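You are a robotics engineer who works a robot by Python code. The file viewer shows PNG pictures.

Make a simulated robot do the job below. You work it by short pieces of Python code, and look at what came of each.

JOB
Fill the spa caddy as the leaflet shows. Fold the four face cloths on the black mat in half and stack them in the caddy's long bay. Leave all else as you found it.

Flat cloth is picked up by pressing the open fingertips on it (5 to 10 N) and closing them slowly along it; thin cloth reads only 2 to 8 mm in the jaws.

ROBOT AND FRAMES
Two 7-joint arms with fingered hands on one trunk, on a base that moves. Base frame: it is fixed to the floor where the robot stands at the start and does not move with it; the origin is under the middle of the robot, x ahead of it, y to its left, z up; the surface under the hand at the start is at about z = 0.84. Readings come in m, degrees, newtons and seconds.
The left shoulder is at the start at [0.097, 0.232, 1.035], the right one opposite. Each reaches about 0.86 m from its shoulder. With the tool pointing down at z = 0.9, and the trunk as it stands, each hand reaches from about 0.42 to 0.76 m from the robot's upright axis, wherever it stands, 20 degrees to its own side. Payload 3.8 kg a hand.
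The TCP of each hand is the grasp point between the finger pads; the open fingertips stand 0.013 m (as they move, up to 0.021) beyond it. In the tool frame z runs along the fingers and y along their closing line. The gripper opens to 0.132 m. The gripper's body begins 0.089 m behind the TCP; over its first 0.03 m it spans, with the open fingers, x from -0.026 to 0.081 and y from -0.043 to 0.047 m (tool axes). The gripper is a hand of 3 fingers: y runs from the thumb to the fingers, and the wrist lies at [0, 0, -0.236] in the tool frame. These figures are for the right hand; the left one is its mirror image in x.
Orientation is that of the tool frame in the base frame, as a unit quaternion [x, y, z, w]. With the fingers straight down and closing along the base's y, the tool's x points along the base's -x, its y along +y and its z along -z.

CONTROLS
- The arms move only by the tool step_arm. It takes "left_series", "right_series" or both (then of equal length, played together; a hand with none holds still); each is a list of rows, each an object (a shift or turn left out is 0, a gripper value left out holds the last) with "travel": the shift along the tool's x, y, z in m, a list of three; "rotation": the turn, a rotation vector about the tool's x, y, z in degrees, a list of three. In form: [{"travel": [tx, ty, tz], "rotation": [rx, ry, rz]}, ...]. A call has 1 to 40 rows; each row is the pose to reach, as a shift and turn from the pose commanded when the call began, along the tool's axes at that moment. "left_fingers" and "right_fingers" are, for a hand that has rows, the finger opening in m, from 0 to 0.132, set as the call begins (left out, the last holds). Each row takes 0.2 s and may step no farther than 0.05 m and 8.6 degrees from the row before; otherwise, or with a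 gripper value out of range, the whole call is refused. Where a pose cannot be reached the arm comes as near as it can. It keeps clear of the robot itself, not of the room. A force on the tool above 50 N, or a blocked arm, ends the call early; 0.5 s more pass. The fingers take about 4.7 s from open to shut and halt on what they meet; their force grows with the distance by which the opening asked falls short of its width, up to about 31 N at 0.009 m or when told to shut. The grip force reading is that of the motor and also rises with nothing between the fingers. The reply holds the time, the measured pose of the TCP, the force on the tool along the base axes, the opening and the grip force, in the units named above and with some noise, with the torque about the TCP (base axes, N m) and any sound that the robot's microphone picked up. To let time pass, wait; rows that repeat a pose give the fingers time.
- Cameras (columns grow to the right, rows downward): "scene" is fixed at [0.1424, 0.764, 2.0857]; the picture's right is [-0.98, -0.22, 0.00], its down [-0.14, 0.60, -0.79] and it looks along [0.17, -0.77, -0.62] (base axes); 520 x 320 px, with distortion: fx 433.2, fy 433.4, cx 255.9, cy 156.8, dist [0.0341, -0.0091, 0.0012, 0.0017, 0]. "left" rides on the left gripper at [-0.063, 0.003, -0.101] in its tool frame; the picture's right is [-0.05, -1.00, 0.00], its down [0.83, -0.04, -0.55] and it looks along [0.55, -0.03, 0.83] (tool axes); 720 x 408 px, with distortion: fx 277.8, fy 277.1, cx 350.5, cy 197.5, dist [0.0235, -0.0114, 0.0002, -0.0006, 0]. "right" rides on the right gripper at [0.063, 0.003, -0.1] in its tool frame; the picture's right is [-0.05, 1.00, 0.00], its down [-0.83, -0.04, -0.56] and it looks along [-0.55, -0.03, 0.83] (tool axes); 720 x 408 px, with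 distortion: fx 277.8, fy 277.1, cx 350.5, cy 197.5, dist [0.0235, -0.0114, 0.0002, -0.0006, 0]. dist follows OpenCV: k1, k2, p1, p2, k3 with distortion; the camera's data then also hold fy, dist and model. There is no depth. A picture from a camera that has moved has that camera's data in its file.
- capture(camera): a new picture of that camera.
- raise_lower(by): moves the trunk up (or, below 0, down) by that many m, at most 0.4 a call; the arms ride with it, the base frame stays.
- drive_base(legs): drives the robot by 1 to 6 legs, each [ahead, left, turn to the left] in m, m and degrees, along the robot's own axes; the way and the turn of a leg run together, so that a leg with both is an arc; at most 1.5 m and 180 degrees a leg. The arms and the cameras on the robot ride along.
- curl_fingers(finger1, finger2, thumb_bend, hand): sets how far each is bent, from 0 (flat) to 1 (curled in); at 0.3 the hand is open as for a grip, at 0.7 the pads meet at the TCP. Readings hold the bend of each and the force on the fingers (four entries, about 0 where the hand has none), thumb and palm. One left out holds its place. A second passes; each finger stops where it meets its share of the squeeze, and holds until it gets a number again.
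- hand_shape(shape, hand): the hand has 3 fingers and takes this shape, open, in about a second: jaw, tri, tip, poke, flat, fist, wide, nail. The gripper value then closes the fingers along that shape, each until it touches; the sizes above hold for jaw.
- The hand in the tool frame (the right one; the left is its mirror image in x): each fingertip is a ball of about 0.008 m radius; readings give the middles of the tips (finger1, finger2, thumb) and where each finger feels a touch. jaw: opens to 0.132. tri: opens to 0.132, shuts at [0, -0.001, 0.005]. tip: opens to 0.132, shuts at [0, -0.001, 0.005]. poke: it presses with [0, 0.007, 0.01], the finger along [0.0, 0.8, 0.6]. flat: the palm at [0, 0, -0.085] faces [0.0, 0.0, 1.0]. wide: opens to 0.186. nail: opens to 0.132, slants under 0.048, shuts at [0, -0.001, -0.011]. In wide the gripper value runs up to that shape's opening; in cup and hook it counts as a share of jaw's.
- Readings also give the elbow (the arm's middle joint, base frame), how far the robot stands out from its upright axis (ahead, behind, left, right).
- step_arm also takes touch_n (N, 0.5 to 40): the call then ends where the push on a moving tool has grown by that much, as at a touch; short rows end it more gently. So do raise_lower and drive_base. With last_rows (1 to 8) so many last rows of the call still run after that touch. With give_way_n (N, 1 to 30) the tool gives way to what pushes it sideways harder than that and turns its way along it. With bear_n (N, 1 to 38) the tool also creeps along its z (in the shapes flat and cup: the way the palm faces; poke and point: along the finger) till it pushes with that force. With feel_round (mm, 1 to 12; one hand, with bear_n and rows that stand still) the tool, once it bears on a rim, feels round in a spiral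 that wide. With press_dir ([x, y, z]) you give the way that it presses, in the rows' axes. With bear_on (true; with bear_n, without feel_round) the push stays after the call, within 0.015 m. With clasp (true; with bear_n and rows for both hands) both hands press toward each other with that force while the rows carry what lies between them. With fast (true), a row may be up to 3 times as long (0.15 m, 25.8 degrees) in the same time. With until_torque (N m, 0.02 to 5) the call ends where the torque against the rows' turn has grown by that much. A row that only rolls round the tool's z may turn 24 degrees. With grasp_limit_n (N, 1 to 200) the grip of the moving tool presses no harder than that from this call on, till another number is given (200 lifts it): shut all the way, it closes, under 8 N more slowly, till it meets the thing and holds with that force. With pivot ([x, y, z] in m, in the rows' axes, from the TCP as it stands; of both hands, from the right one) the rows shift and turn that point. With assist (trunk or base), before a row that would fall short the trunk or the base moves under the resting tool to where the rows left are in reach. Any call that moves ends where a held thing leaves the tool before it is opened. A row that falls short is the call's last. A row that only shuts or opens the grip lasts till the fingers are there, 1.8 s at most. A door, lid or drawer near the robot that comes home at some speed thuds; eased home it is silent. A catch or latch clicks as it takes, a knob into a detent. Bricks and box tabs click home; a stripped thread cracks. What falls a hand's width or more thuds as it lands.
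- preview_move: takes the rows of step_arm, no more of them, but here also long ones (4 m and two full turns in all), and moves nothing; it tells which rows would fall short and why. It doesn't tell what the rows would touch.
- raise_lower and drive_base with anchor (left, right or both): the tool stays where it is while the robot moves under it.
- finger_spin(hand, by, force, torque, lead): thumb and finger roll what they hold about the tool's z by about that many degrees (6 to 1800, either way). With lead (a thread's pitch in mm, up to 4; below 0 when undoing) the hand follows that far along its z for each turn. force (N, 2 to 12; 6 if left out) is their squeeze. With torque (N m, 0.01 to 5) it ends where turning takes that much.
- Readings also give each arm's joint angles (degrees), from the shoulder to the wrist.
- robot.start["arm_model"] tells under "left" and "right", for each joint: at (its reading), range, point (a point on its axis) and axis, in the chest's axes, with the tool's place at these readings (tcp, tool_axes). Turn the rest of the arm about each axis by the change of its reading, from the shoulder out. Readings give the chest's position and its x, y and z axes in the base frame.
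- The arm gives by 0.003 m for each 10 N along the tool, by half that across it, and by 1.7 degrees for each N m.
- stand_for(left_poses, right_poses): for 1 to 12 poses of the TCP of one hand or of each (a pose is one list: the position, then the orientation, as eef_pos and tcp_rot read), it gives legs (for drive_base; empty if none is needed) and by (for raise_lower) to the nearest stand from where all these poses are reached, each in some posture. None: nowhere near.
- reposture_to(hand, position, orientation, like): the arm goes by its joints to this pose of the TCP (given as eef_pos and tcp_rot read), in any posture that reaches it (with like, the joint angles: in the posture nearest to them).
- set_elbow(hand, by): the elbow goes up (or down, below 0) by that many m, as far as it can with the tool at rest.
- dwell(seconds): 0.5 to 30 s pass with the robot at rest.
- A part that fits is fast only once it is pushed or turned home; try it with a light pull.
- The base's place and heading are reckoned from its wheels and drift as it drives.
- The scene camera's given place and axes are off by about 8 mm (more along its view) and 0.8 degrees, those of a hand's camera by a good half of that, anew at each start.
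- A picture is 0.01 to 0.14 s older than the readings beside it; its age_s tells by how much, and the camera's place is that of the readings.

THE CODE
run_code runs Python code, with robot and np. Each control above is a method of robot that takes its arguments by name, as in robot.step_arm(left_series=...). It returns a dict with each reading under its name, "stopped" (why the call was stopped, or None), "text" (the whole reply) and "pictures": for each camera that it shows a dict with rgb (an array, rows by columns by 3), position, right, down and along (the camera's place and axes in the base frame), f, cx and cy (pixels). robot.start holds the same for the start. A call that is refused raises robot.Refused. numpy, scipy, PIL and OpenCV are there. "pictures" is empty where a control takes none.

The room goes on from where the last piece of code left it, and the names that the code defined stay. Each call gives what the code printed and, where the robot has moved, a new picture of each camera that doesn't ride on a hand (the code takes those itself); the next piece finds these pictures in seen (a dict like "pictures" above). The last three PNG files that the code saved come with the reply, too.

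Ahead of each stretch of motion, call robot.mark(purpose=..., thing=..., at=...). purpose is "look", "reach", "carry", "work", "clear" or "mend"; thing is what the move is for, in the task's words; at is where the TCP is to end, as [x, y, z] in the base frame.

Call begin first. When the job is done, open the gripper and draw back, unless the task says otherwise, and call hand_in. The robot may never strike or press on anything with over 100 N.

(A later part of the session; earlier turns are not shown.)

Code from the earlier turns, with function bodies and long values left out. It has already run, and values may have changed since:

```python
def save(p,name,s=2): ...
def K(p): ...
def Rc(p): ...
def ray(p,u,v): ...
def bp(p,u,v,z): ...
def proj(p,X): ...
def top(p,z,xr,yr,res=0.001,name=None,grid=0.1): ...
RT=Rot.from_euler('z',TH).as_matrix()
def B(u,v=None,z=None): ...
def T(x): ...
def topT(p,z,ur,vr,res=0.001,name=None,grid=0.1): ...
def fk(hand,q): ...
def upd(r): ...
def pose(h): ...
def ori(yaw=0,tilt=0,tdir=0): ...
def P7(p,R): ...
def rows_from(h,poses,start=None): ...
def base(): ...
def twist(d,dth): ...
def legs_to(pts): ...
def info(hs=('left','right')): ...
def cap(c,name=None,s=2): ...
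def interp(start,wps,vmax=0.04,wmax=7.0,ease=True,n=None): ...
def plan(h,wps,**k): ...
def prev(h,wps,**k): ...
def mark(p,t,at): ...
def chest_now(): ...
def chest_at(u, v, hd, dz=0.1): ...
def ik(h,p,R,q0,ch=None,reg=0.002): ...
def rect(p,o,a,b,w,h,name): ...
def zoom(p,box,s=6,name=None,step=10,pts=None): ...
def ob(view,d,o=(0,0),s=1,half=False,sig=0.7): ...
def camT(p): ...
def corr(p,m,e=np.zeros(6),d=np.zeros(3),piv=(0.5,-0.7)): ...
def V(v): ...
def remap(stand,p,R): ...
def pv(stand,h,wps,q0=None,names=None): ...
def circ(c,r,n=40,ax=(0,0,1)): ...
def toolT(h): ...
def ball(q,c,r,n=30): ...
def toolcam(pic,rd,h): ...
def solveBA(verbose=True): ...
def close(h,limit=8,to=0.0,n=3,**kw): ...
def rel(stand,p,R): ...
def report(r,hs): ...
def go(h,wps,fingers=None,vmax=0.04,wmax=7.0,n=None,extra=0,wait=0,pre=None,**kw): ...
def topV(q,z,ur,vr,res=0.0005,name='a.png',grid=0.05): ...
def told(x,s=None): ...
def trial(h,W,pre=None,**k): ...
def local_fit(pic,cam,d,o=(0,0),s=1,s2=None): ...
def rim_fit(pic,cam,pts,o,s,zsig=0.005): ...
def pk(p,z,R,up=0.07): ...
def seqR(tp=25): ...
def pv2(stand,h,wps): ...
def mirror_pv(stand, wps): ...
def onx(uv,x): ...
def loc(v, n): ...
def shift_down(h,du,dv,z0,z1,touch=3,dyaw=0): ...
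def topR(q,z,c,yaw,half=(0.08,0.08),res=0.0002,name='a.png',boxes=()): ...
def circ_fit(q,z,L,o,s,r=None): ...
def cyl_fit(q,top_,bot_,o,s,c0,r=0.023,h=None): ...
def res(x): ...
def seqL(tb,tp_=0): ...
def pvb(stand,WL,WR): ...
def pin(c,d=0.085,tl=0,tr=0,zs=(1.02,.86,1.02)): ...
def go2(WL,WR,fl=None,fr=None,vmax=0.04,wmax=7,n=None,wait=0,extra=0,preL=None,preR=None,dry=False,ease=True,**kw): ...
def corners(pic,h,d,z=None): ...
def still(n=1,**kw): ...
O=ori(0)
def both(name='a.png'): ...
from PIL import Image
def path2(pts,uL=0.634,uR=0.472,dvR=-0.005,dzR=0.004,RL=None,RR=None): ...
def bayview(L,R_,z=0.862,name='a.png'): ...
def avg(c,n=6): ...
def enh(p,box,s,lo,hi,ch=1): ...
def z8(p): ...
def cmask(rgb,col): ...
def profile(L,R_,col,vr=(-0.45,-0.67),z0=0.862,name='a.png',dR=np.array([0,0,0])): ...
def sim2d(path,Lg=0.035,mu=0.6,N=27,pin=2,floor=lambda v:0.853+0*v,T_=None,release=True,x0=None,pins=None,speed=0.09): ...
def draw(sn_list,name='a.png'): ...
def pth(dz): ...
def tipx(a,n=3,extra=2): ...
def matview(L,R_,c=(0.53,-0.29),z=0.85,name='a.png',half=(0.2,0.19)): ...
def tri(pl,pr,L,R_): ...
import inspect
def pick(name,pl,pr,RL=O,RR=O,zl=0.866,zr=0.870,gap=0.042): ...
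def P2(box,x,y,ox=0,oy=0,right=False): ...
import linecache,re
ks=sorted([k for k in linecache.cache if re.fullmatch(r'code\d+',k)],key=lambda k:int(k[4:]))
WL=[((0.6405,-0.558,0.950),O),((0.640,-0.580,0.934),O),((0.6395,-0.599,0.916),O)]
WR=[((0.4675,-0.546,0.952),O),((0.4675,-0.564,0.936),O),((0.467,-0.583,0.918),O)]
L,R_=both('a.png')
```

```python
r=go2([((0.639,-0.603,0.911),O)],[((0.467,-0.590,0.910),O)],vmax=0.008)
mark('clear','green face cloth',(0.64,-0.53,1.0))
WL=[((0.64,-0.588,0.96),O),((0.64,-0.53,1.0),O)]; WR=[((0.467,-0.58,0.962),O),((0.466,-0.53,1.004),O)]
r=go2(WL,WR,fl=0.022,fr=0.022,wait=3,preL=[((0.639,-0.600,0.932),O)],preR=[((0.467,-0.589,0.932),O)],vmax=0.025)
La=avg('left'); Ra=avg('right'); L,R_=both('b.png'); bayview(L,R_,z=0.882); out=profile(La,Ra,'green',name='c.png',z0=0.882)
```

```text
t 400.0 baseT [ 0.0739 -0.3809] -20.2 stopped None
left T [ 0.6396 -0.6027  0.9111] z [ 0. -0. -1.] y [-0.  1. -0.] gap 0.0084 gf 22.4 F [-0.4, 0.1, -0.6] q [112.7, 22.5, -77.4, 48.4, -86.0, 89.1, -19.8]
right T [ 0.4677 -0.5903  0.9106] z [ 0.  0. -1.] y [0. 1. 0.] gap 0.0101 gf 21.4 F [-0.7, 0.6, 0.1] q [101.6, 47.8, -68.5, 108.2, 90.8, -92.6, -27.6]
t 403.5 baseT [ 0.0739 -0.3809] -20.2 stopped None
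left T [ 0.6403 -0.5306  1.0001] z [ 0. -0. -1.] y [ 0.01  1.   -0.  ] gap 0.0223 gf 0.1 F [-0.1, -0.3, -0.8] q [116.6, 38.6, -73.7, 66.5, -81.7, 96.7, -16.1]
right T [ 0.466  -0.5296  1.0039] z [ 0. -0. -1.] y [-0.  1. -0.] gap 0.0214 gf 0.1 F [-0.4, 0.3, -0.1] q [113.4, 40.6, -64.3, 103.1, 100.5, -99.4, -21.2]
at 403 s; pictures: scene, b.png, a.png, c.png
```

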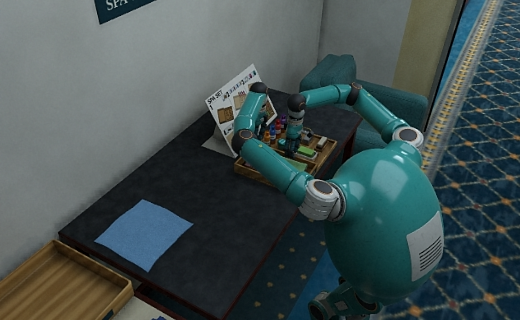

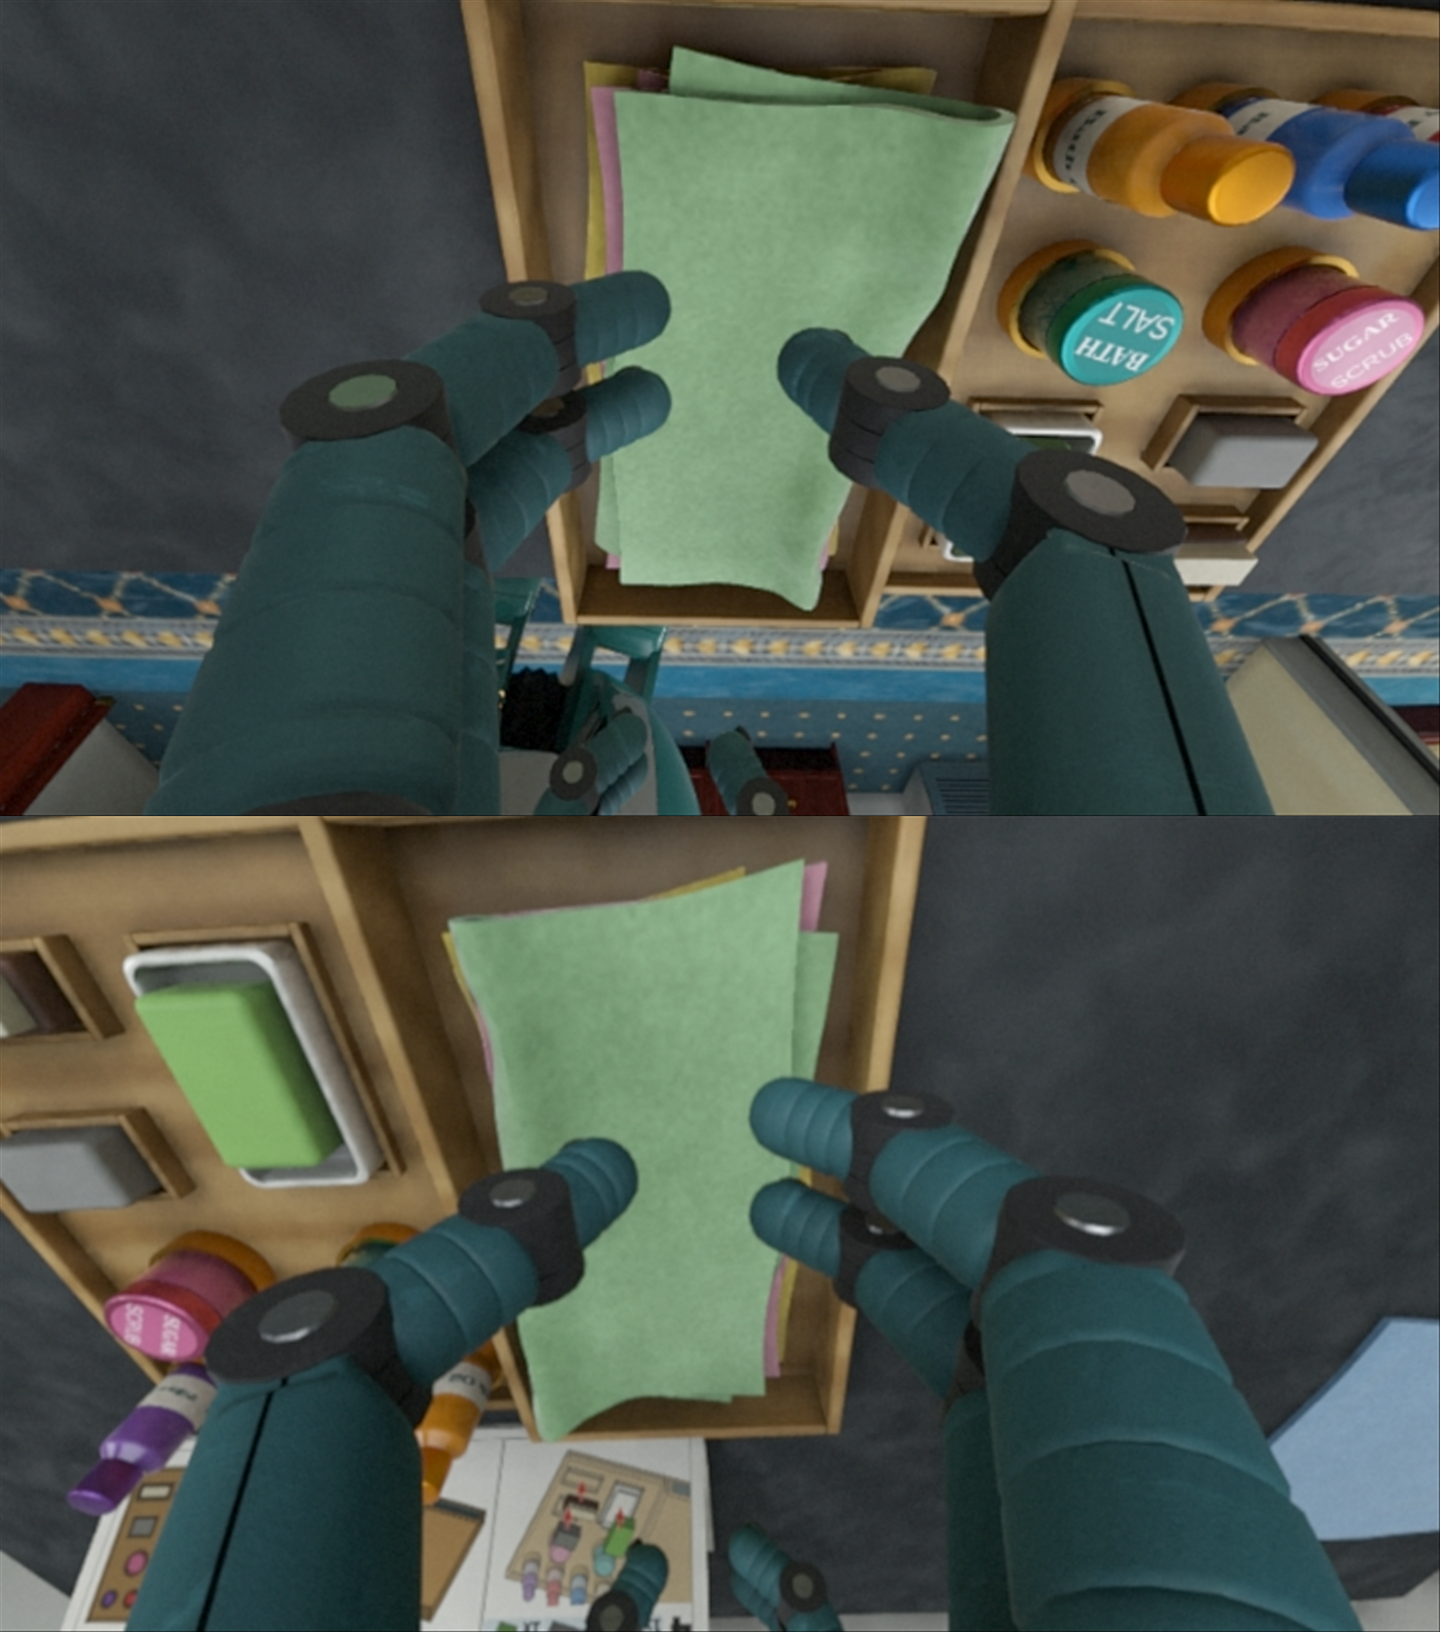

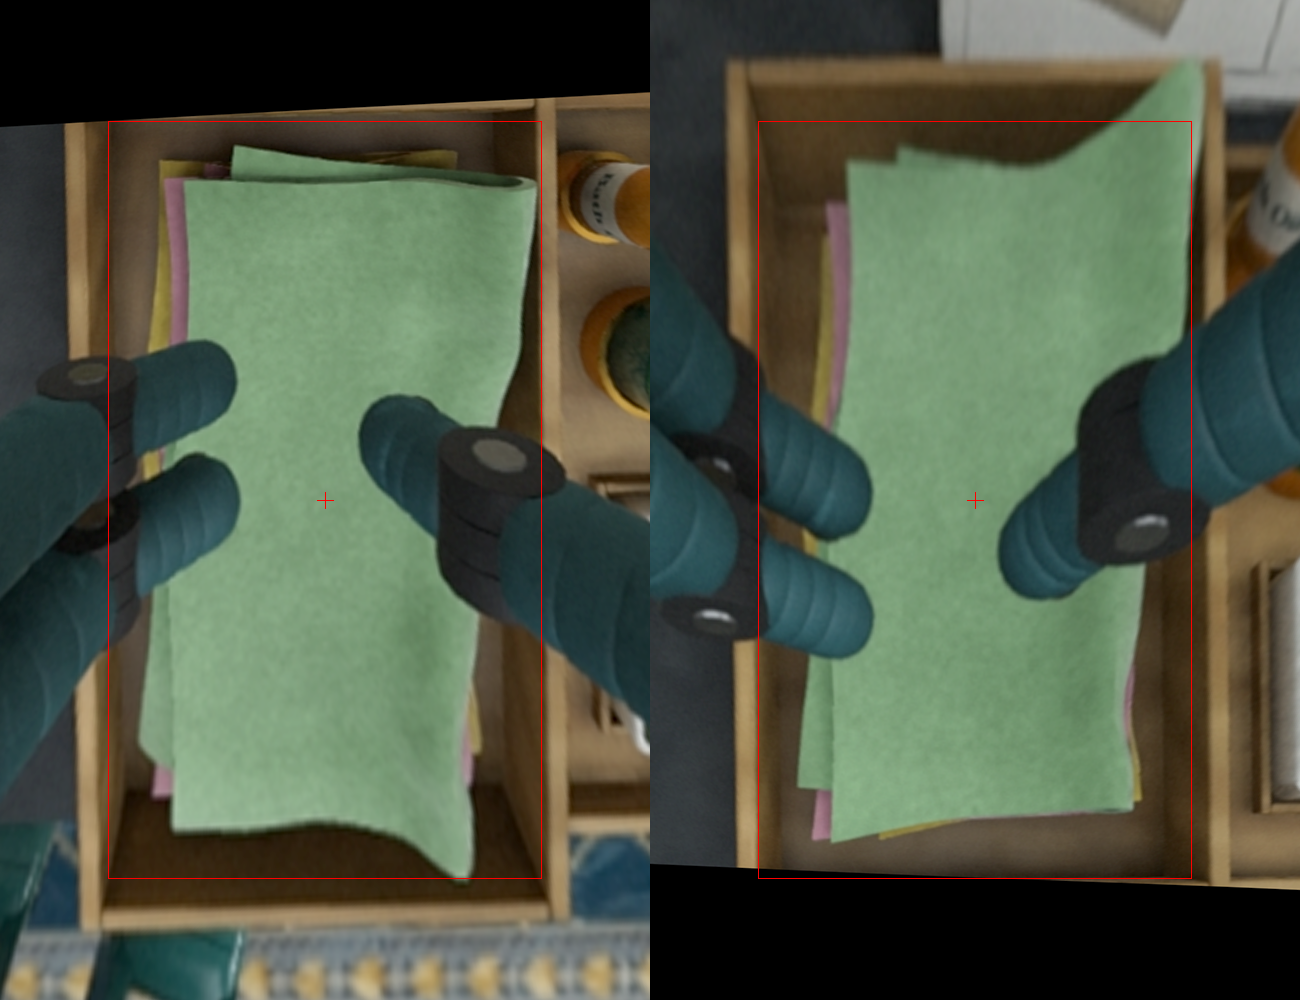

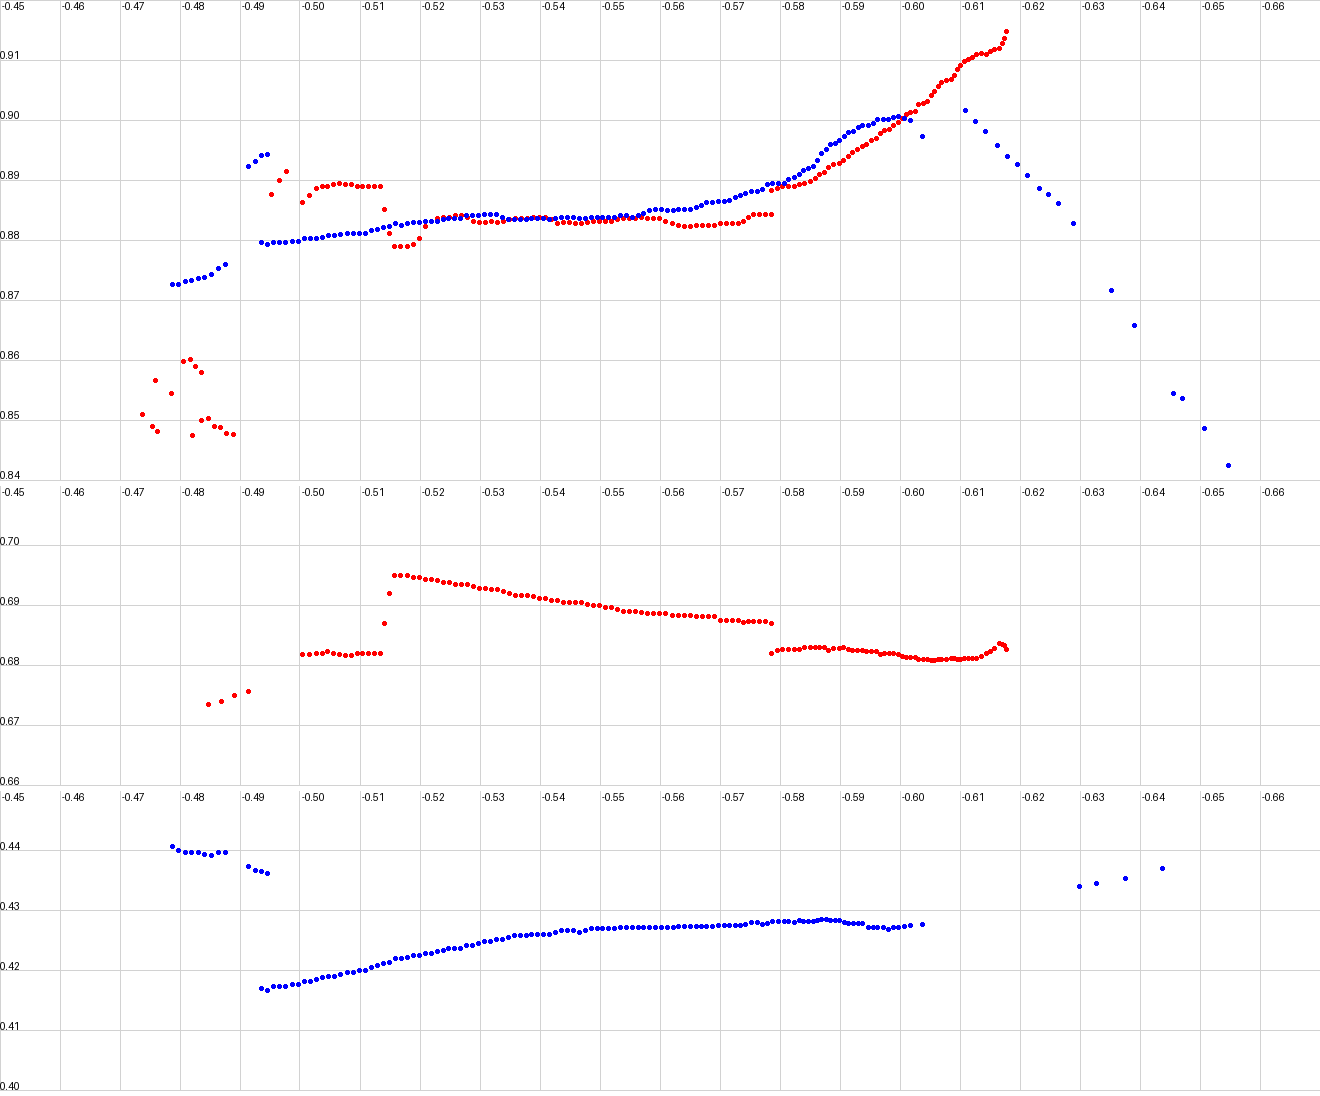

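```python
print([l for l in robot.start['text'].split('\n') if 'stands out' in l or 'chest' in l])
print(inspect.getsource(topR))
Sa=avg('scene',6); zoom(z8(Sa),(0,100,420,320),3,name='a.png')
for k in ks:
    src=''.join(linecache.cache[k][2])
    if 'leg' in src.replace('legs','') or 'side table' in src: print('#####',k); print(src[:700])
```

```text
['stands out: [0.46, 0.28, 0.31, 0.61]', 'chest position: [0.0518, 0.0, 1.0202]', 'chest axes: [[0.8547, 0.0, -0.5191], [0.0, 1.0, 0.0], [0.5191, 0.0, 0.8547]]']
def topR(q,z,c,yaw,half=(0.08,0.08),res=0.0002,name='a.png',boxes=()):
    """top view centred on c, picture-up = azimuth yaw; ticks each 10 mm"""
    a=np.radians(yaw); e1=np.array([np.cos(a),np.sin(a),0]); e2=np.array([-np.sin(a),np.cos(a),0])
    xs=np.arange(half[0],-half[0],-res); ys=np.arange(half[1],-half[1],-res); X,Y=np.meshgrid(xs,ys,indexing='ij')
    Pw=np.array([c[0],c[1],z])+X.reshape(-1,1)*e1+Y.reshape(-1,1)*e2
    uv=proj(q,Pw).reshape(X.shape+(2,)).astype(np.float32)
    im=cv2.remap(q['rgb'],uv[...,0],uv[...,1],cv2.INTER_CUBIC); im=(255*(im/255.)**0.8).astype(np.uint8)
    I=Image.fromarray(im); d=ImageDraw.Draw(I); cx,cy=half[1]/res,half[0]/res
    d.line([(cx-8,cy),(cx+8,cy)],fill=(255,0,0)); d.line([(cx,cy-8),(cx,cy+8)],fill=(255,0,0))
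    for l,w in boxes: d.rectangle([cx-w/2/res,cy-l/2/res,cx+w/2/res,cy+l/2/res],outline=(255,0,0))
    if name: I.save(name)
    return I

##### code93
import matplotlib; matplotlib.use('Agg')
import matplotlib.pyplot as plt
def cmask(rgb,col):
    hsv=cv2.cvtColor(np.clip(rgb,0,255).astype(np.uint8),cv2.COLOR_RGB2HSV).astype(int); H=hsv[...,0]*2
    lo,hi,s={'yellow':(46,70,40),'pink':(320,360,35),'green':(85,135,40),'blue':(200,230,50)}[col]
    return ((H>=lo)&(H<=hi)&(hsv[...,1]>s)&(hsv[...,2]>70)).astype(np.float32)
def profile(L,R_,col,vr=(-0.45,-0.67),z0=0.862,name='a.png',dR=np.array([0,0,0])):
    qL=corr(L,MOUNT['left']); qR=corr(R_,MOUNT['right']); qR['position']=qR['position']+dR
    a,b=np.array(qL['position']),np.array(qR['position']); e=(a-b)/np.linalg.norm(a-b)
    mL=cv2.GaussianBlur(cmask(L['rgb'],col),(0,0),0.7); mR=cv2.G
at 403 s; pictures: a.png
```

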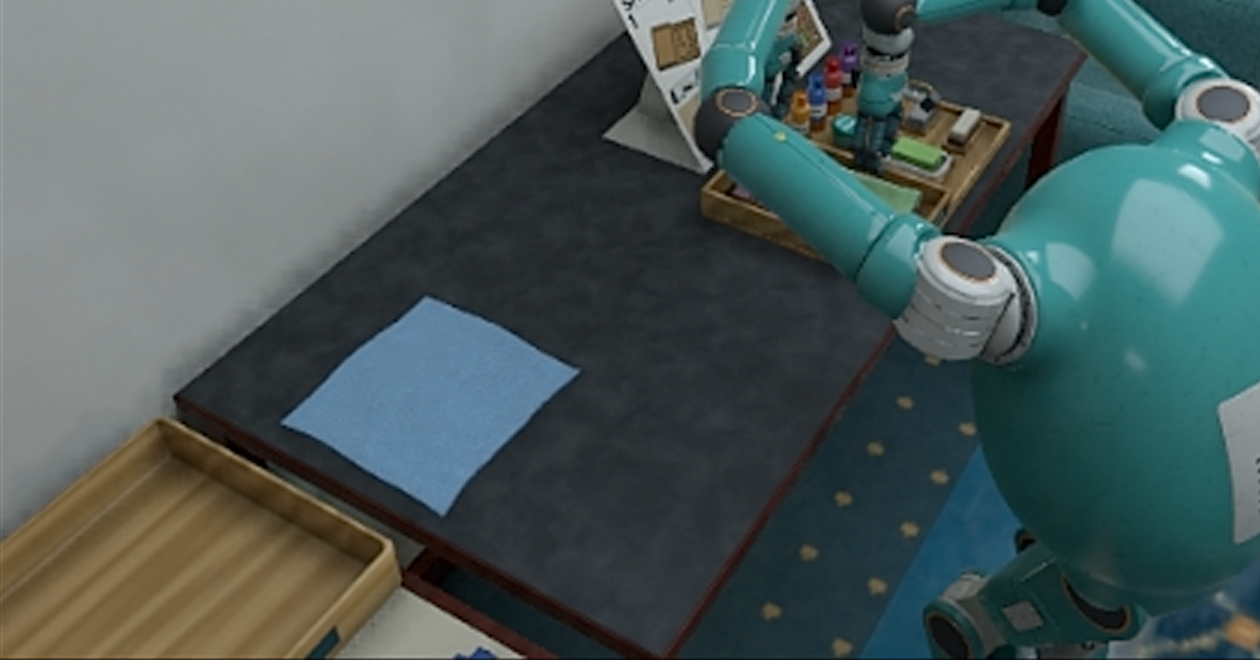

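```python
for st in [(0.178,0.0,-20),(0.175,-0.03,-15),(0.175,-0.06,-10),(0.175,-0.08,-10),(0.175,-0.10,-5),(0.175,-0.10,-10),(0.175,-0.13,0),(0.175,-0.06,-15)]:
  for tl in (0,4,8):
    Rt=ori(0,tl,0)
    WL=[((0.898,0.028,0.955),Rt),((0.898,0.03,0.856),Rt),((0.89,0.03,0.98),Rt)]
    WR=[((0.723,0.028,0.959),Rt),((0.723,0.03,0.86),Rt),((0.715,0.03,0.984),Rt)]
    t=pvb(st,WL,WR)
    print(st,tl,re.sub(r'would fall short|the arm is stretched;','',t)[:230])
    if 'short' not in t: break
```

```text
(0.178, 0.0, -20) 0 right hand : row 2 (row 2:  short by 0.012 m and 0.0 degrees; no clear posture reaches the last pose from here; i
(0.178, 0.0, -20) 4 every row is in reach
(0.175, -0.03, -15) 0 every row is in reach
(0.175, -0.06, -10) 0 left hand : row 1, 2 (row 1: the arm would meet the other arm; short by 0.02 m and 1.0 degrees; another posture of the arm reaches the | right hand : row 1, 2 (row 1: the arm would meet the other arm; short by 0.026 m and 1.0 degr
(0.175, -0.06, -10) 4 every row is in reach
(0.175, -0.08, -10) 0 left hand : row 1 (row 1: the arm would meet the other arm; short by 0.012 m and 1.0 degrees; another posture of the arm reaches the l | right hand : row 1, 2, 3 (row 1: the arm would meet the other arm; short by 0.013 m and 1.0 d
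(0.175, -0.08, -10) 4 every row is in reach
(0.175, -0.1, -5) 0 left hand : row 1, 2, 3 (row 1:  short by 0.034 m and 3.0 degrees; no clear posture reaches the last pose from he | right hand : row 1, 3 (row 1: the arm would meet the other arm; short by 0.052 m and 4.0 degrees; no clear posture
(0.175, -0.1, -5) 4 left hand : row 1, 2, 3 (row 1: the arm would meet the other arm; short by 0.02 m and 2.0 degrees; another posture of the arm reaches  | right hand : row 1, 2 (row 1: the arm would meet the other arm; short by 0.029 m and 2.0 degr
(0.175, -0.1, -5) 8 right hand : row 1 (row 1: the arm would meet the other arm; short by 0.003 m and 0.0 degrees; the last pose is in reach with the trun
(0.175, -0.1, -10) 0 left hand : row 1, 2 (row 1: the arm would meet the other arm; short by 0.009 m and 0.0 degrees; another posture of the arm reaches th | right hand : row 1, 2, 3 (row 1:  short by 0.025 m and 1.0 degrees; no clear posture reaches 
(0.175, -0.1, -10) 4 right hand : row 1, 2, 3 (row 1:  short by 0.006 m and 0.0 degrees; no clear posture reaches the last pose from h
(0.175, -0.1, -10) 8 every row is in reach
(0.175, -0.13, 0) 0 left hand : row 1, 2, 3 (row 1:  short by 0.054 m and 6.0 degrees; no clear posture reaches the last pose from he | right hand : row 1, 3 (row 1: the arm would meet the other arm; short by 0.065 m and 6.0 degrees; no clear posture
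(0.175, -0.13, 0) 4 left hand : row 1, 2, 3 (row 1:  short by 0.035 m and 4.0 degrees; no clear posture reaches the last pose from he | right hand : row 3 (row 3: the arm would meet the other arm; short by 0.124 m and 0.0 degrees; no clear posture re
(0.175, -0.13, 0) 8 left hand : row 1, 2, 3 (row 1: the arm would meet the other arm; short by 0.025 m and 3.0 degrees; another posture of the arm reaches | right hand : row 1, 2 (row 1: the arm would meet the other arm; short by 0.035 m and 4.0 degr
(0.175, -0.06, -15) 0 right hand : row 1, 2, 3 (row 1:  short by 0.017 m and 0.0 degrees; no clear posture reaches the last pose from h
(0.175, -0.06, -15) 4 every row is in reach
at 403 s; pictures: scene
```

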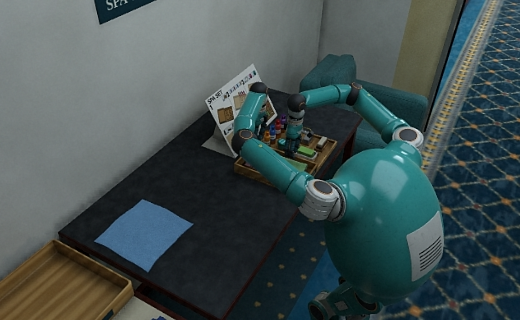

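```python
La=avg('left',6); zoom(z8(La),(0,270,720,408),2,name='a.png')
print(robot.start.keys())
S0=robot.start['pictures']
for k in S0: print(k,S0[k]['rgb'].shape)
Image.fromarray(np.vstack([np.array(zoom(S0['left'],(0,0,720,408),1)),np.array(zoom(S0['right'],(0,0,720,408),1))])).save('b.png')
zoom(S0['scene'],(0,0,520,320),2,name='c.png')
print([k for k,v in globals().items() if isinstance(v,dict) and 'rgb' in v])
```

```text
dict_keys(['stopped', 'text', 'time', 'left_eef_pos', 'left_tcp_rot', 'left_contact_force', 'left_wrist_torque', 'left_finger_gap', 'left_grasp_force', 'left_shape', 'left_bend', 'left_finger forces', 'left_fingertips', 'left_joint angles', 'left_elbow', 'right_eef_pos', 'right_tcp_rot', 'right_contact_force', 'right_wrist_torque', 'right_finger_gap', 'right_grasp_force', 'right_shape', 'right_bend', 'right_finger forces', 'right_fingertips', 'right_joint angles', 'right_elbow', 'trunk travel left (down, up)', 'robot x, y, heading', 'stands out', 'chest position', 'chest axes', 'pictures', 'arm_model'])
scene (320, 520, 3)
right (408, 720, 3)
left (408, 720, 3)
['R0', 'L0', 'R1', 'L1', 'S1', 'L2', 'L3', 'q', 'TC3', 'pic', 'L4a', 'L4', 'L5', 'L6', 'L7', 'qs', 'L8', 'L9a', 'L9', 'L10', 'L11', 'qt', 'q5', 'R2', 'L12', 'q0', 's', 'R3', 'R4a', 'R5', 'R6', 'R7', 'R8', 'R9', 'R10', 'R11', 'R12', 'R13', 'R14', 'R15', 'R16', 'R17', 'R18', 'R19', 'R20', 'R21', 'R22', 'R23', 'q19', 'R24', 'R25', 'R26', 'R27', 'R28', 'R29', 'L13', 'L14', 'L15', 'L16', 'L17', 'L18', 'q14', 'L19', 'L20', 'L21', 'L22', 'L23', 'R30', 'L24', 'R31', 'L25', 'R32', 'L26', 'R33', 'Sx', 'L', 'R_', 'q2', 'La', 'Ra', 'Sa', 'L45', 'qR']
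at 403 s; pictures: a.png, b.png, c.png
```

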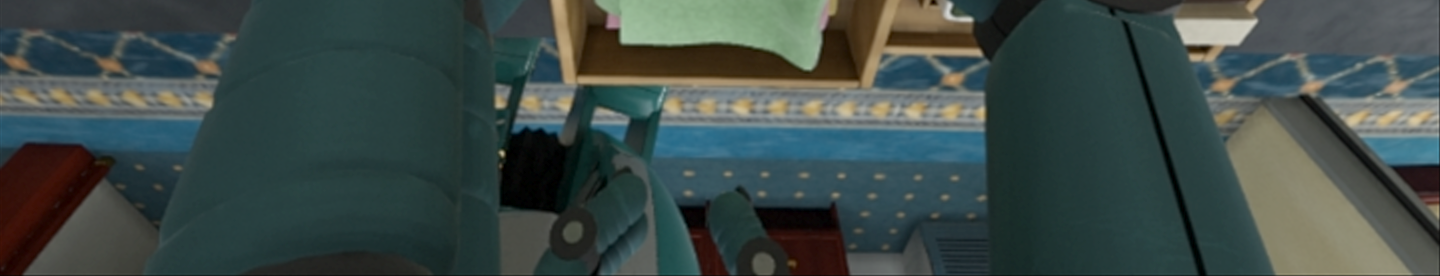

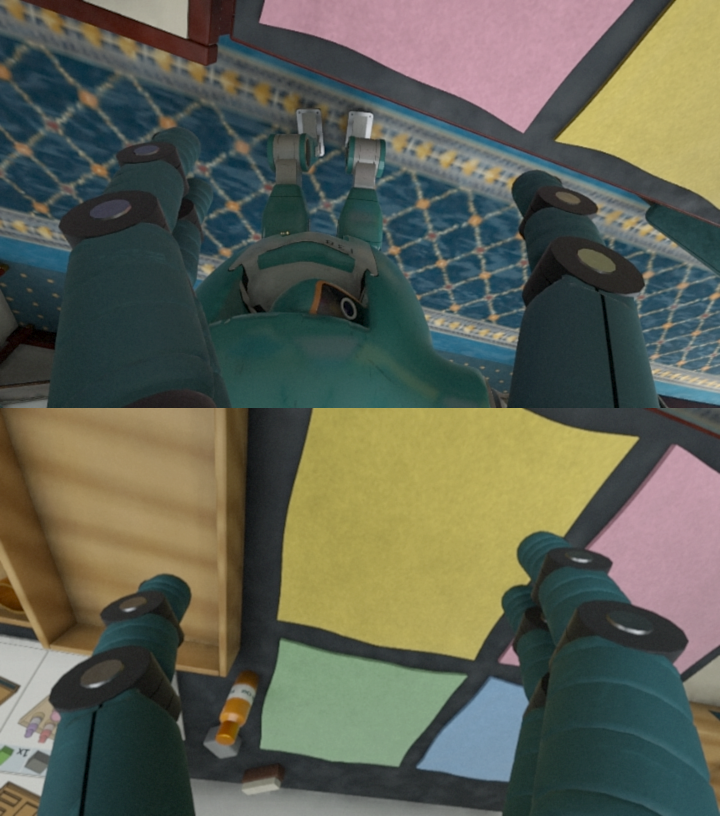

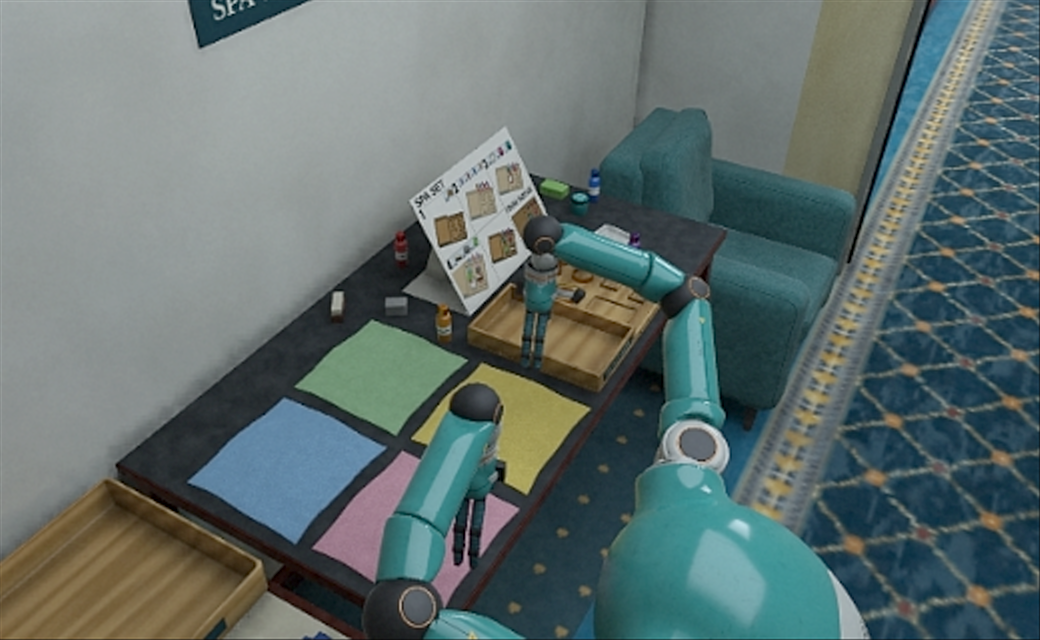

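```python
mark('reach','blue face cloth',(0.899,0.028,0.858))
r=upd(robot.drive_base(legs=legs_to([(0.174,-0.032,-15)]))); report(r,['left','right'])
WL=[((0.85,-0.02,0.99),O),((0.895,0.022,0.955),O)]; WR=[((0.675,-0.027,0.994),O),((0.720,0.020,0.959),O)]
t=go2(WL,WR,vmax=0.035,dry=True); print(t[:400])
if 'would fall short' not in t:
    r=go2(WL,WR,fl=0.035,fr=0.035,vmax=0.035)
    La=avg('left',3); Ra=avg('right',3); L,R_=both('b.png'); matview(z8(La),z8(Ra),c=(0.811,0.015),half=(0.17,0.17))
```

```text
t 411.0 baseT [ 0.1616 -0.0724] -15.3 stopped stopped in leg 1: the robot was blocked (the scanner: something stands in the base's way); the commanded pose is now the measured one
left T [ 0.7412 -0.1681  1.    ] z [ 0. -0. -1.] y [-0.08  1.   -0.  ] gap 0.0223 gf 0.1 F [-0.4, -0.4, -0.7] q [116.6, 38.6, -73.7, 66.5, -81.8, 96.7, -16.2]
right T [ 0.5672 -0.1823  1.0036] z [ 0.  0. -1.] y [-0.09  1.    0.  ] gap 0.0214 gf 0.1 F [-0.7, 0.2, -0.1] q [113.3, 40.7, -64.3, 103.3, 100.5, -99.4, -21.1]
right hand would fall short: row 9, 10 (row 9: the arm is stretched; short by 0.019 m and 0.0 degrees; no clear posture reaches the last pose from here; it does with the base 0.141 m ahead and 0.141 to the left; it does with the tool turned by [14.0, -26.0, 0.0] degrees about the base axes; with assist the robot looks for a place from which the rows are in reach)
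left fingertips at the last pose,
at 411 s; pictures: scene
```

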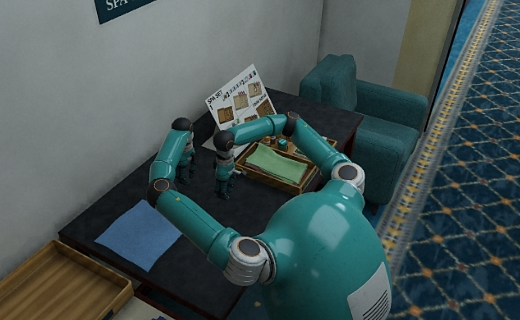

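```python
for uL,uR in [(0.899,0.724),(0.893,0.718)]:
  for tl,tr in [(0,4),(0,6),(0,8),(4,6),(4,8),(6,6),(8,8),(10,10)]:
    RL,RR=ori(0,tl,0),ori(0,tr,0)
    WL=[((0.85,-0.02,0.99),RL),((uL-0.003,0.022,0.955),RL),((uL,0.03,0.90),RL),((uL,0.03,0.855),RL)]
    WR=[((0.675,-0.027,0.994),RR),((uR-0.003,0.020,0.959),RR),((uR,0.03,0.904),RR),((uR,0.03,0.859),RR)]
    t=go2(WL,WR,vmax=0.025,dry=True)
    print(uL,tl,tr,' | '.join(re.sub(r'would fall short','',l)[:200] for l in t.split('\n') if 'fingertips' not in l))
```

```text
0.899 0 4 right hand : row 12, 13, 14, 15, 16, 17 (row 12: the arm is stretched; short by 0.006 m and 0.0 degrees; no clear posture reaches the last pose from here; it does with the base 0.1 m ahead and 0.0 to 
0.899 0 6 right hand : row 13, 14, 15, 16, 17 (row 13: the arm is stretched; short by 0.01 m and 0.0 degrees; no clear posture reaches the last pose from here; it does with the base 0.1 m ahead and 0.0 to the l
0.899 0 8 right hand : row 16, 17 (row 16: the arm is stretched; short by 0.018 m and 0.0 degrees; no clear posture reaches the last pose from here; it does with the base 0.1 m ahead and 0.0 to the left; it doe
0.899 4 6 right hand : row 13, 14, 15, 16, 17 (row 13: the arm is stretched; short by 0.01 m and 0.0 degrees; no clear posture reaches the last pose from here; it does with the base 0.1 m ahead and 0.0 to the l
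0.899 4 8 right hand : row 16, 17 (row 16: the arm is stretched; short by 0.018 m and 0.0 degrees; no clear posture reaches the last pose from here; it does with the base 0.1 m ahead and 0.0 to the left; it doe
0.899 6 6 right hand : row 13, 14, 15, 16, 17 (row 13: the arm is stretched; short by 0.01 m and 0.0 degrees; no clear posture reaches the last pose from here; it does with the base 0.1 m ahead and 0.0 to the l
0.899 8 8 right hand : row 16, 17 (row 16: the arm is stretched; short by 0.018 m and 0.0 degrees; no clear posture reaches the last pose from here; it does with the base 0.1 m ahead and 0.0 to the left; it doe
0.899 10 10 every row is in reach
0.893 0 4 right hand : row 12, 13, 14, 15, 16 (row 12: the arm is stretched; short by 0.012 m and 0.0 degrees; no clear posture reaches the last pose from here; it does with the base 0.1 m ahead and 0.0 to the 
0.893 0 6 right hand : row 14, 15, 16 (row 14: the arm is stretched; short by 0.025 m and 0.0 degrees; no clear posture reaches the last pose from here; it does with the base 0.1 m ahead and 0.0 to the left; it
0.893 0 8 every row is in reach
0.893 4 6 right hand : row 14, 15, 16 (row 14: the arm is stretched; short by 0.025 m and 0.0 degrees; no clear posture reaches the last pose from here; it does with the base 0.1 m ahead and 0.0 to the left; it
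0.893 4 8 every row is in reach
0.893 6 6 right hand : row 14, 15, 16 (row 14: the arm is stretched; short by 0.025 m and 0.0 degrees; no clear posture reaches the last pose from here; it does with the base 0.1 m ahead and 0.0 to the left; it
0.893 8 8 every row is in reach
0.893 10 10 every row is in reach
at 411 s; pictures: scene
```

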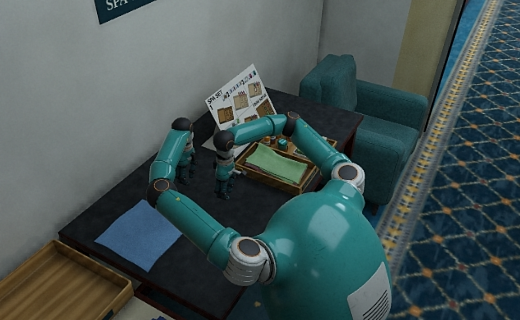

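```python
La=avg('left',3); Ra=avg('right',3); matview(z8(La),z8(Ra),c=(0.811,0.015),half=(0.17,0.17))
for uR in [0.715,0.708,0.702]:
  for tr in (0,3,5,7):
    RL,RR=O,ori(0,tr,0)
    WL=[((0.85,-0.02,0.99),RL),((0.894,0.022,0.955),RL),((0.897,0.03,0.90),RL),((0.897,0.03,0.855),RL)]
    WR=[((0.67,-0.027,0.994),RR),((uR-0.003,0.020,0.959),RR),((uR,0.03,0.904),RR),((uR,0.03,0.859),RR)]
    t=go2(WL,WR,vmax=0.025,dry=True)
    print(uR,tr,' | '.join(re.sub(r'would fall short','',l)[:130] for l in t.split('\n') if 'fingertips' not in l))
    if 'short' not in t: break
for hd in (-12,-10,-8):
  for uR in (0.722,0.712):
    for tr in (0,3,5):
        RR=ori(0,tr,0)
        WL=[((0.894,0.022,0.955),O),((0.897,0.03,0.856),O)]; WR=[((uR-0.003,0.02,0.959),RR),((uR,0.03,0.86),RR)]
        t=pvb((0.1616,-0.0724,hd),WL,WR); print(hd,uR,tr,re.sub(r'would fall short','',t)[:200])
        if 'short' not in t: break
```

```text
0.715 0 right hand : row 11, 12, 13, 14, 15, 16 (row 11: the arm is stretched; short by 0.013 m and 0.0 degrees; no clear posture reaches 
0.715 3 right hand : row 12, 13, 14, 15, 16 (row 12: the arm is stretched; short by 0.012 m and 0.0 degrees; no clear posture reaches the 
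0.715 5 right hand : row 13, 14, 15, 16 (row 13: the arm is stretched; short by 0.012 m and 0.0 degrees; no clear posture reaches the last
0.715 7 every row is in reach
0.708 0 right hand : row 11, 12, 13, 14, 15, 16 (row 11: the arm is stretched; short by 0.005 m and 0.0 degrees; no clear posture reaches 
0.708 3 right hand : row 13, 14, 15, 16 (row 13: the arm is stretched; short by 0.012 m and 0.0 degrees; no clear posture reaches the last
0.708 5 every row is in reach
0.702 0 right hand : row 12, 13, 14, 15, 16 (row 12: the arm is stretched; short by 0.018 m and 0.0 degrees; no clear posture reaches the 
0.702 3 every row is in reach
-12 0.722 0 left hand : row 1, 2 (row 1: the arm would meet the other arm; short by 0.023 m and 1.0 degrees; the last pose is in reach with the tr | right hand : row 1, 2 (row 1: the arm would meet the other arm;
-12 0.722 3 left hand : row 1, 2 (row 1: the arm would meet the other arm; short by 0.013 m and 0.0 degrees; the last pose is in reach with the tr | right hand : row 1, 2 (row 1: the arm would meet the other arm;
-12 0.722 5 left hand : row 1, 2 (row 1: the arm would meet the other arm; short by 0.013 m and 0.0 degrees; the last pose is in reach with the tr | right hand : row 1 (row 1: the arm would meet the other arm; sh
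-12 0.712 0 left hand : row 1, 2 (row 1: the arm would meet the other arm; short by 0.013 m and 0.0 degrees; the last pose is in reach with the tr | right hand : row 1, 2 (row 1: the arm would meet the other arm;
-12 0.712 3 left hand : row 1, 2 (row 1: the arm would meet the other arm; short by 0.013 m and 0.0 degrees; the last pose is in reach with the tr | right hand : row 1 (row 1: the arm would meet the other arm; sh
-12 0.712 5 left hand : row 1, 2 (row 1: the arm would meet the other arm; short by 0.022 m and 1.0 degrees; the last pose is in reach with the tr | right hand : row 1, 2 (row 1: the arm would meet the other arm;
-10 0.722 0 left hand : row 1, 2 (row 1: the arm would meet the other arm; short by 0.037 m and 2.0 degrees; the last pose is in reach with the tr | right hand : row 1, 2 (row 1: the arm would meet the other arm;
-10 0.722 3 left hand : row 1, 2 (row 1: the arm is stretched; short by 0.024 m and 1.0 degrees; the last pose is in reach with the trunk moved by | right hand : row 1 (row 1: the arm would meet the other arm; sh
-10 0.722 5 left hand : row 1, 2 (row 1: the arm is stretched; short by 0.024 m and 1.0 degrees; the last pose is in reach with the trunk moved by | right hand : row 1 (row 1: the arm would meet the other arm; sh
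-10 0.712 0 left hand : row 1, 2 (row 1: the arm is stretched; short by 0.024 m and 1.0 degrees; the last pose is in reach with the trunk moved by | right hand : row 1 (row 1: the arm would meet the other arm; sh
-10 0.712 3 left hand : row 1, 2 (row 1: the arm is stretched; short by 0.024 m and 1.0 degrees; the last pose is in reach with the trunk moved by | right hand : row 1 (row 1: the arm would meet the other arm; sh
-10 0.712 5 left hand : row 1, 2 (row 1: the arm is stretched; short by 0.024 m and 1.0 degrees; the last pose is in reach with the trunk moved by | right hand : row 1 (row 1: the arm would meet the other arm; sh
-8 0.722 0 left hand : row 1, 2 (row 1: the arm would meet the other arm; short by 0.047 m and 3.0 degrees; the last pose is in reach with the tr | right hand : row 1 (row 1: the arm would meet the other arm; sh
-8 0.722 3 left hand : row 1, 2 (row 1: the arm would meet the other arm; short by 0.042 m and 2.0 degrees; the last pose is in reach with the tr | right hand : row 1 (row 1: the arm would meet the other arm; sh
-8 0.722 5 left hand : row 1, 2 (row 1: the arm is stretched; short by 0.038 m and 2.0 degrees; the last pose is in reach with the trunk moved by | right hand : row 1 (row 1: the arm would meet the other arm; sh
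-8 0.712 0 left hand : row 1, 2 (row 1: the arm would meet the other arm; short by 0.042 m and 2.0 degrees; the last pose is in reach with the tr | right hand : row 1 (row 1: the arm would meet the other arm; sh
-8 0.712 3 left hand : row 1, 2 (row 1: the arm is stretched; short by 0.037 m and 2.0 degrees; the last pose is in reach with the trunk moved by | right hand : row 1 (row 1: the arm would meet the other arm; sh
-8 0.712 5 left hand : row 1, 2 (row 1: the arm is stretched; short by 0.037 m and 2.0 degrees; the last pose is in reach with the trunk moved by | right hand : row 1 (row 1: the arm would meet the other arm; sh
at 411 s; pictures: scene, a.png
```

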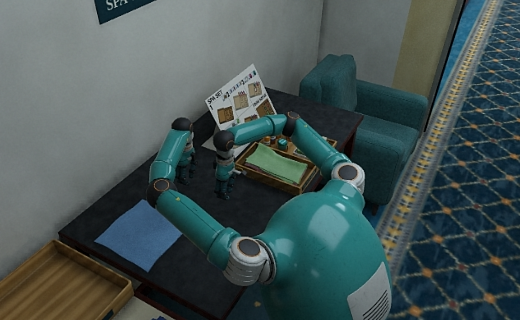

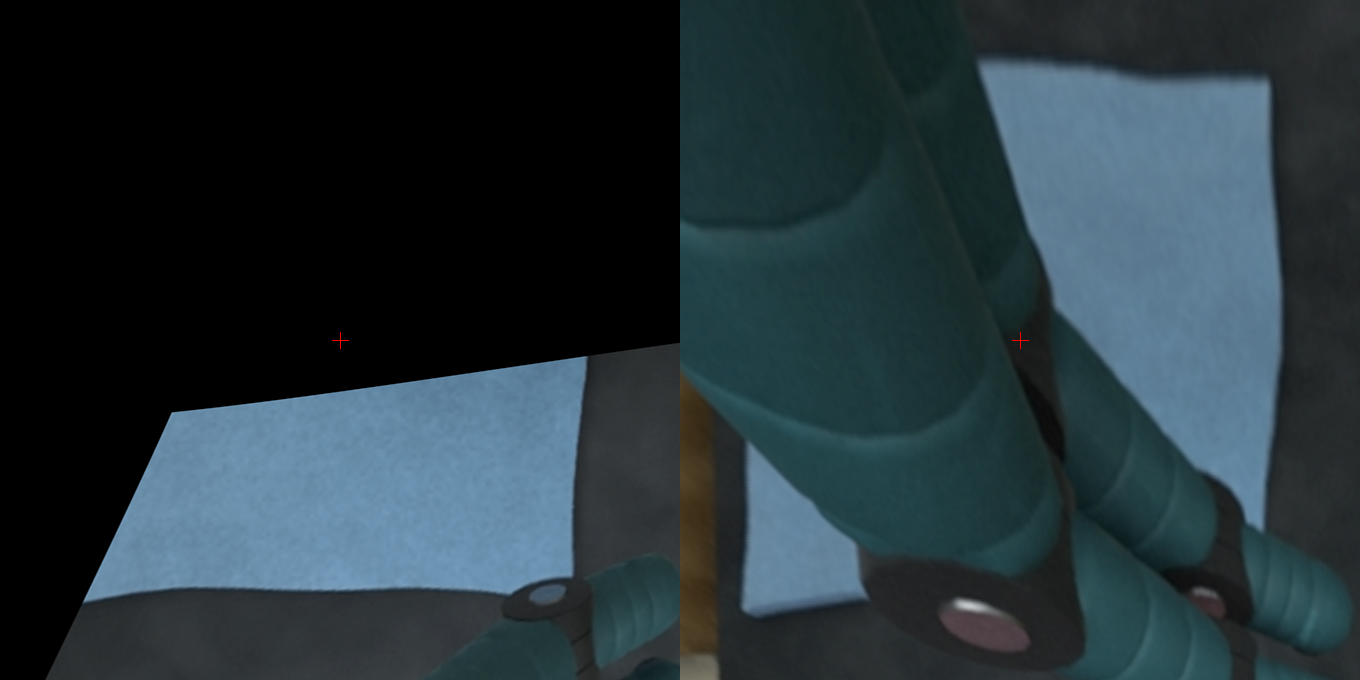

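```python
RB=ori(0,6.2,14); print((RT.T@RB).round(3) if RT.shape==(3,3) else RB)
for uR in (0.716,0.713,0.710):
    WL=[((0.85,-0.02,0.99),O),((0.897,0.022,0.955),O),((0.903,0.03,0.90),O),((0.903,0.03,0.854),O)]
    WR=[((0.665,-0.027,0.994),RB),((uR-0.006,0.020,0.959),RB),((uR,0.03,0.904),RB),((uR,0.03,0.858),RB)]
    t=go2(WL,WR,vmax=0.025,dry=True)
    print(uR,' | '.join(re.sub(r'would fall short','',l)[:160] for l in t.split('\n')))
    if 'short' not in t: break
if 'short' not in t:
    mark('reach','blue face cloth',(0.903,0.03,0.858))
    r=go2(WL[:2],WR[:2],fl=0.035,fr=0.035,vmax=0.035)
    La=avg('left',3); Ra=avg('right',3); L,R_=both('b.png'); matview(z8(La),z8(Ra),c=(0.815,0.015),half=(0.17,0.17))
```

```text
[[-0.994 -0.001  0.105]
 [ 0.001  1.     0.026]
 [-0.105  0.026 -0.994]]
0.716 left hand : row 14, 15, 16 (row 14: the arm would meet the other arm; short by 0.015 m and 0.0 degrees; another posture of the arm reaches the last pose; with a | left fingertips at the last pose, as now bent (base frame): [[0.891, -0.214, 0.849], [0.868, -0.208, 0.849], [0.868, -0.249, 0.85]] | right fingertips at the last pose, as now bent (base frame): [[0.689, -0.154, 0.851], [0.712, -0.161, 0.855], [0.689, -0.196, 0.853]]
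0.713 left hand : row 14, 15, 16 (row 14: the arm would meet the other arm; short by 0.012 m and 0.0 degrees; another posture of the arm reaches the last pose; with a | left fingertips at the last pose, as now bent (base frame): [[0.891, -0.214, 0.849], [0.868, -0.208, 0.849], [0.868, -0.249, 0.85]] | right fingertips at the last pose, as now bent (base frame): [[0.686, -0.153, 0.851], [0.709, -0.16, 0.855], [0.686, -0.195, 0.853]]
0.71 left hand : row 14, 15, 16 (row 14: the arm would meet the other arm; short by 0.011 m and 0.0 degrees; another posture of the arm reaches the last pose; with a | left fingertips at the last pose, as now bent (base frame): [[0.891, -0.214, 0.849], [0.868, -0.208, 0.849], [0.868, -0.249, 0.85]] | right fingertips at the last pose, as now bent (base frame): [[0.684, -0.152, 0.851], [0.706, -0.159, 0.855], [0.683, -0.194, 0.853]]
at 411 s; pictures: scene
```

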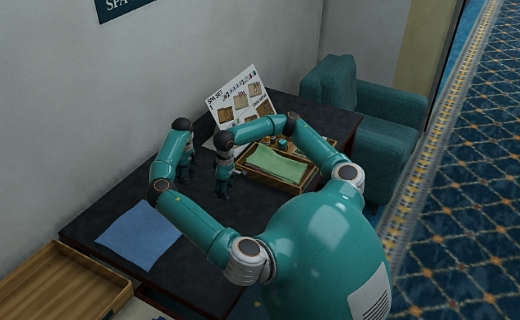

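```python
for uR,tr in [(0.716,6.2),(0.712,5.2),(0.718,6.2)]:
 RB=ori(0,tr,14)
 for uL,RL,nm in [(0.903,ori(0,2,-14),'2'),(0.903,ori(0,3,-14),'3'),(0.899,O,'0'),(0.896,O,'0'),(0.908,ori(0,3,-14),'3')]:
    WL=[((0.85,-0.02,0.99),RL),((uL-0.006,0.022,0.955),RL),((uL,0.03,0.90),RL),((uL,0.03,0.854),RL)]
    WR=[((0.665,-0.027,0.994),RB),((uR-0.006,0.020,0.959),RB),((uR,0.03,0.904),RB),((uR,0.03,0.858),RB)]
    t=go2(WL,WR,vmax=0.025,dry=True)
    print(uR,tr,uL,nm,' | '.join(re.sub(r'would fall short','',l)[:130] for l in t.split('\n') if 'fingertips' not in l))
```

```text
0.716 6.2 0.903 2 every row is in reach
0.716 6.2 0.903 3 every row is in reach
0.716 6.2 0.899 0 every row is in reach
0.716 6.2 0.896 0 every row is in reach
0.716 6.2 0.908 3 every row is in reach
0.712 5.2 0.903 2 every row is in reach
0.712 5.2 0.903 3 every row is in reach
0.712 5.2 0.899 0 every row is in reach
0.712 5.2 0.896 0 every row is in reach
0.712 5.2 0.908 3 every row is in reach
0.718 6.2 0.903 2 every row is in reach
0.718 6.2 0.903 3 every row is in reach
0.718 6.2 0.899 0 every row is in reach
0.718 6.2 0.896 0 every row is in reach
0.718 6.2 0.908 3 every row is in reach
at 411 s; pictures: scene
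```

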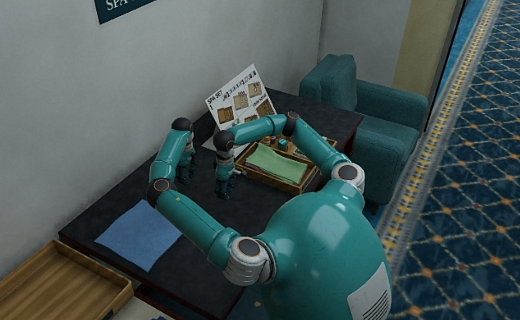

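```python
RB=ori(0,5.8,14); RLb=ori(0,1.5,0)
WL=[((0.85,-0.02,0.99),RLb),((0.895,0.024,0.955),RLb)]
WR=[((0.665,-0.027,0.994),RB),((0.709,0.022,0.959),RB)]
mark('reach','blue face cloth',(0.901,0.03,0.858))
r=go2(WL,WR,fl=0.035,fr=0.035,vmax=0.035)
La=avg('left',3); Ra=avg('right',3); L,R_=both('b.png'); matview(z8(La),z8(Ra),c=(0.815,0.015),half=(0.17,0.17))
```

```text
t 413.3 baseT [ 0.1616 -0.0724] -15.3 stopped None
left T [0.8952 0.0244 0.9542] z [ 0.02  0.   -1.  ] y [-0.  1.  0.] gap 0.0344 gf 0.1 F [-0.8, -0.8, -0.7] q [109.5, 44.1, -75.5, 33.0, -86.9, 93.2, -62.0]
right T [0.7086 0.0223 0.9585] z [ 0.09  0.02 -1.  ] y [-0.01  1.    0.02] gap 0.034 gf 0.0 F [-0.4, 0.5, 0.4] q [125.0, -8.0, -69.3, 28.0, 89.0, -89.9, -43.1]
at 413 s; pictures: scene, b.png, a.png
```

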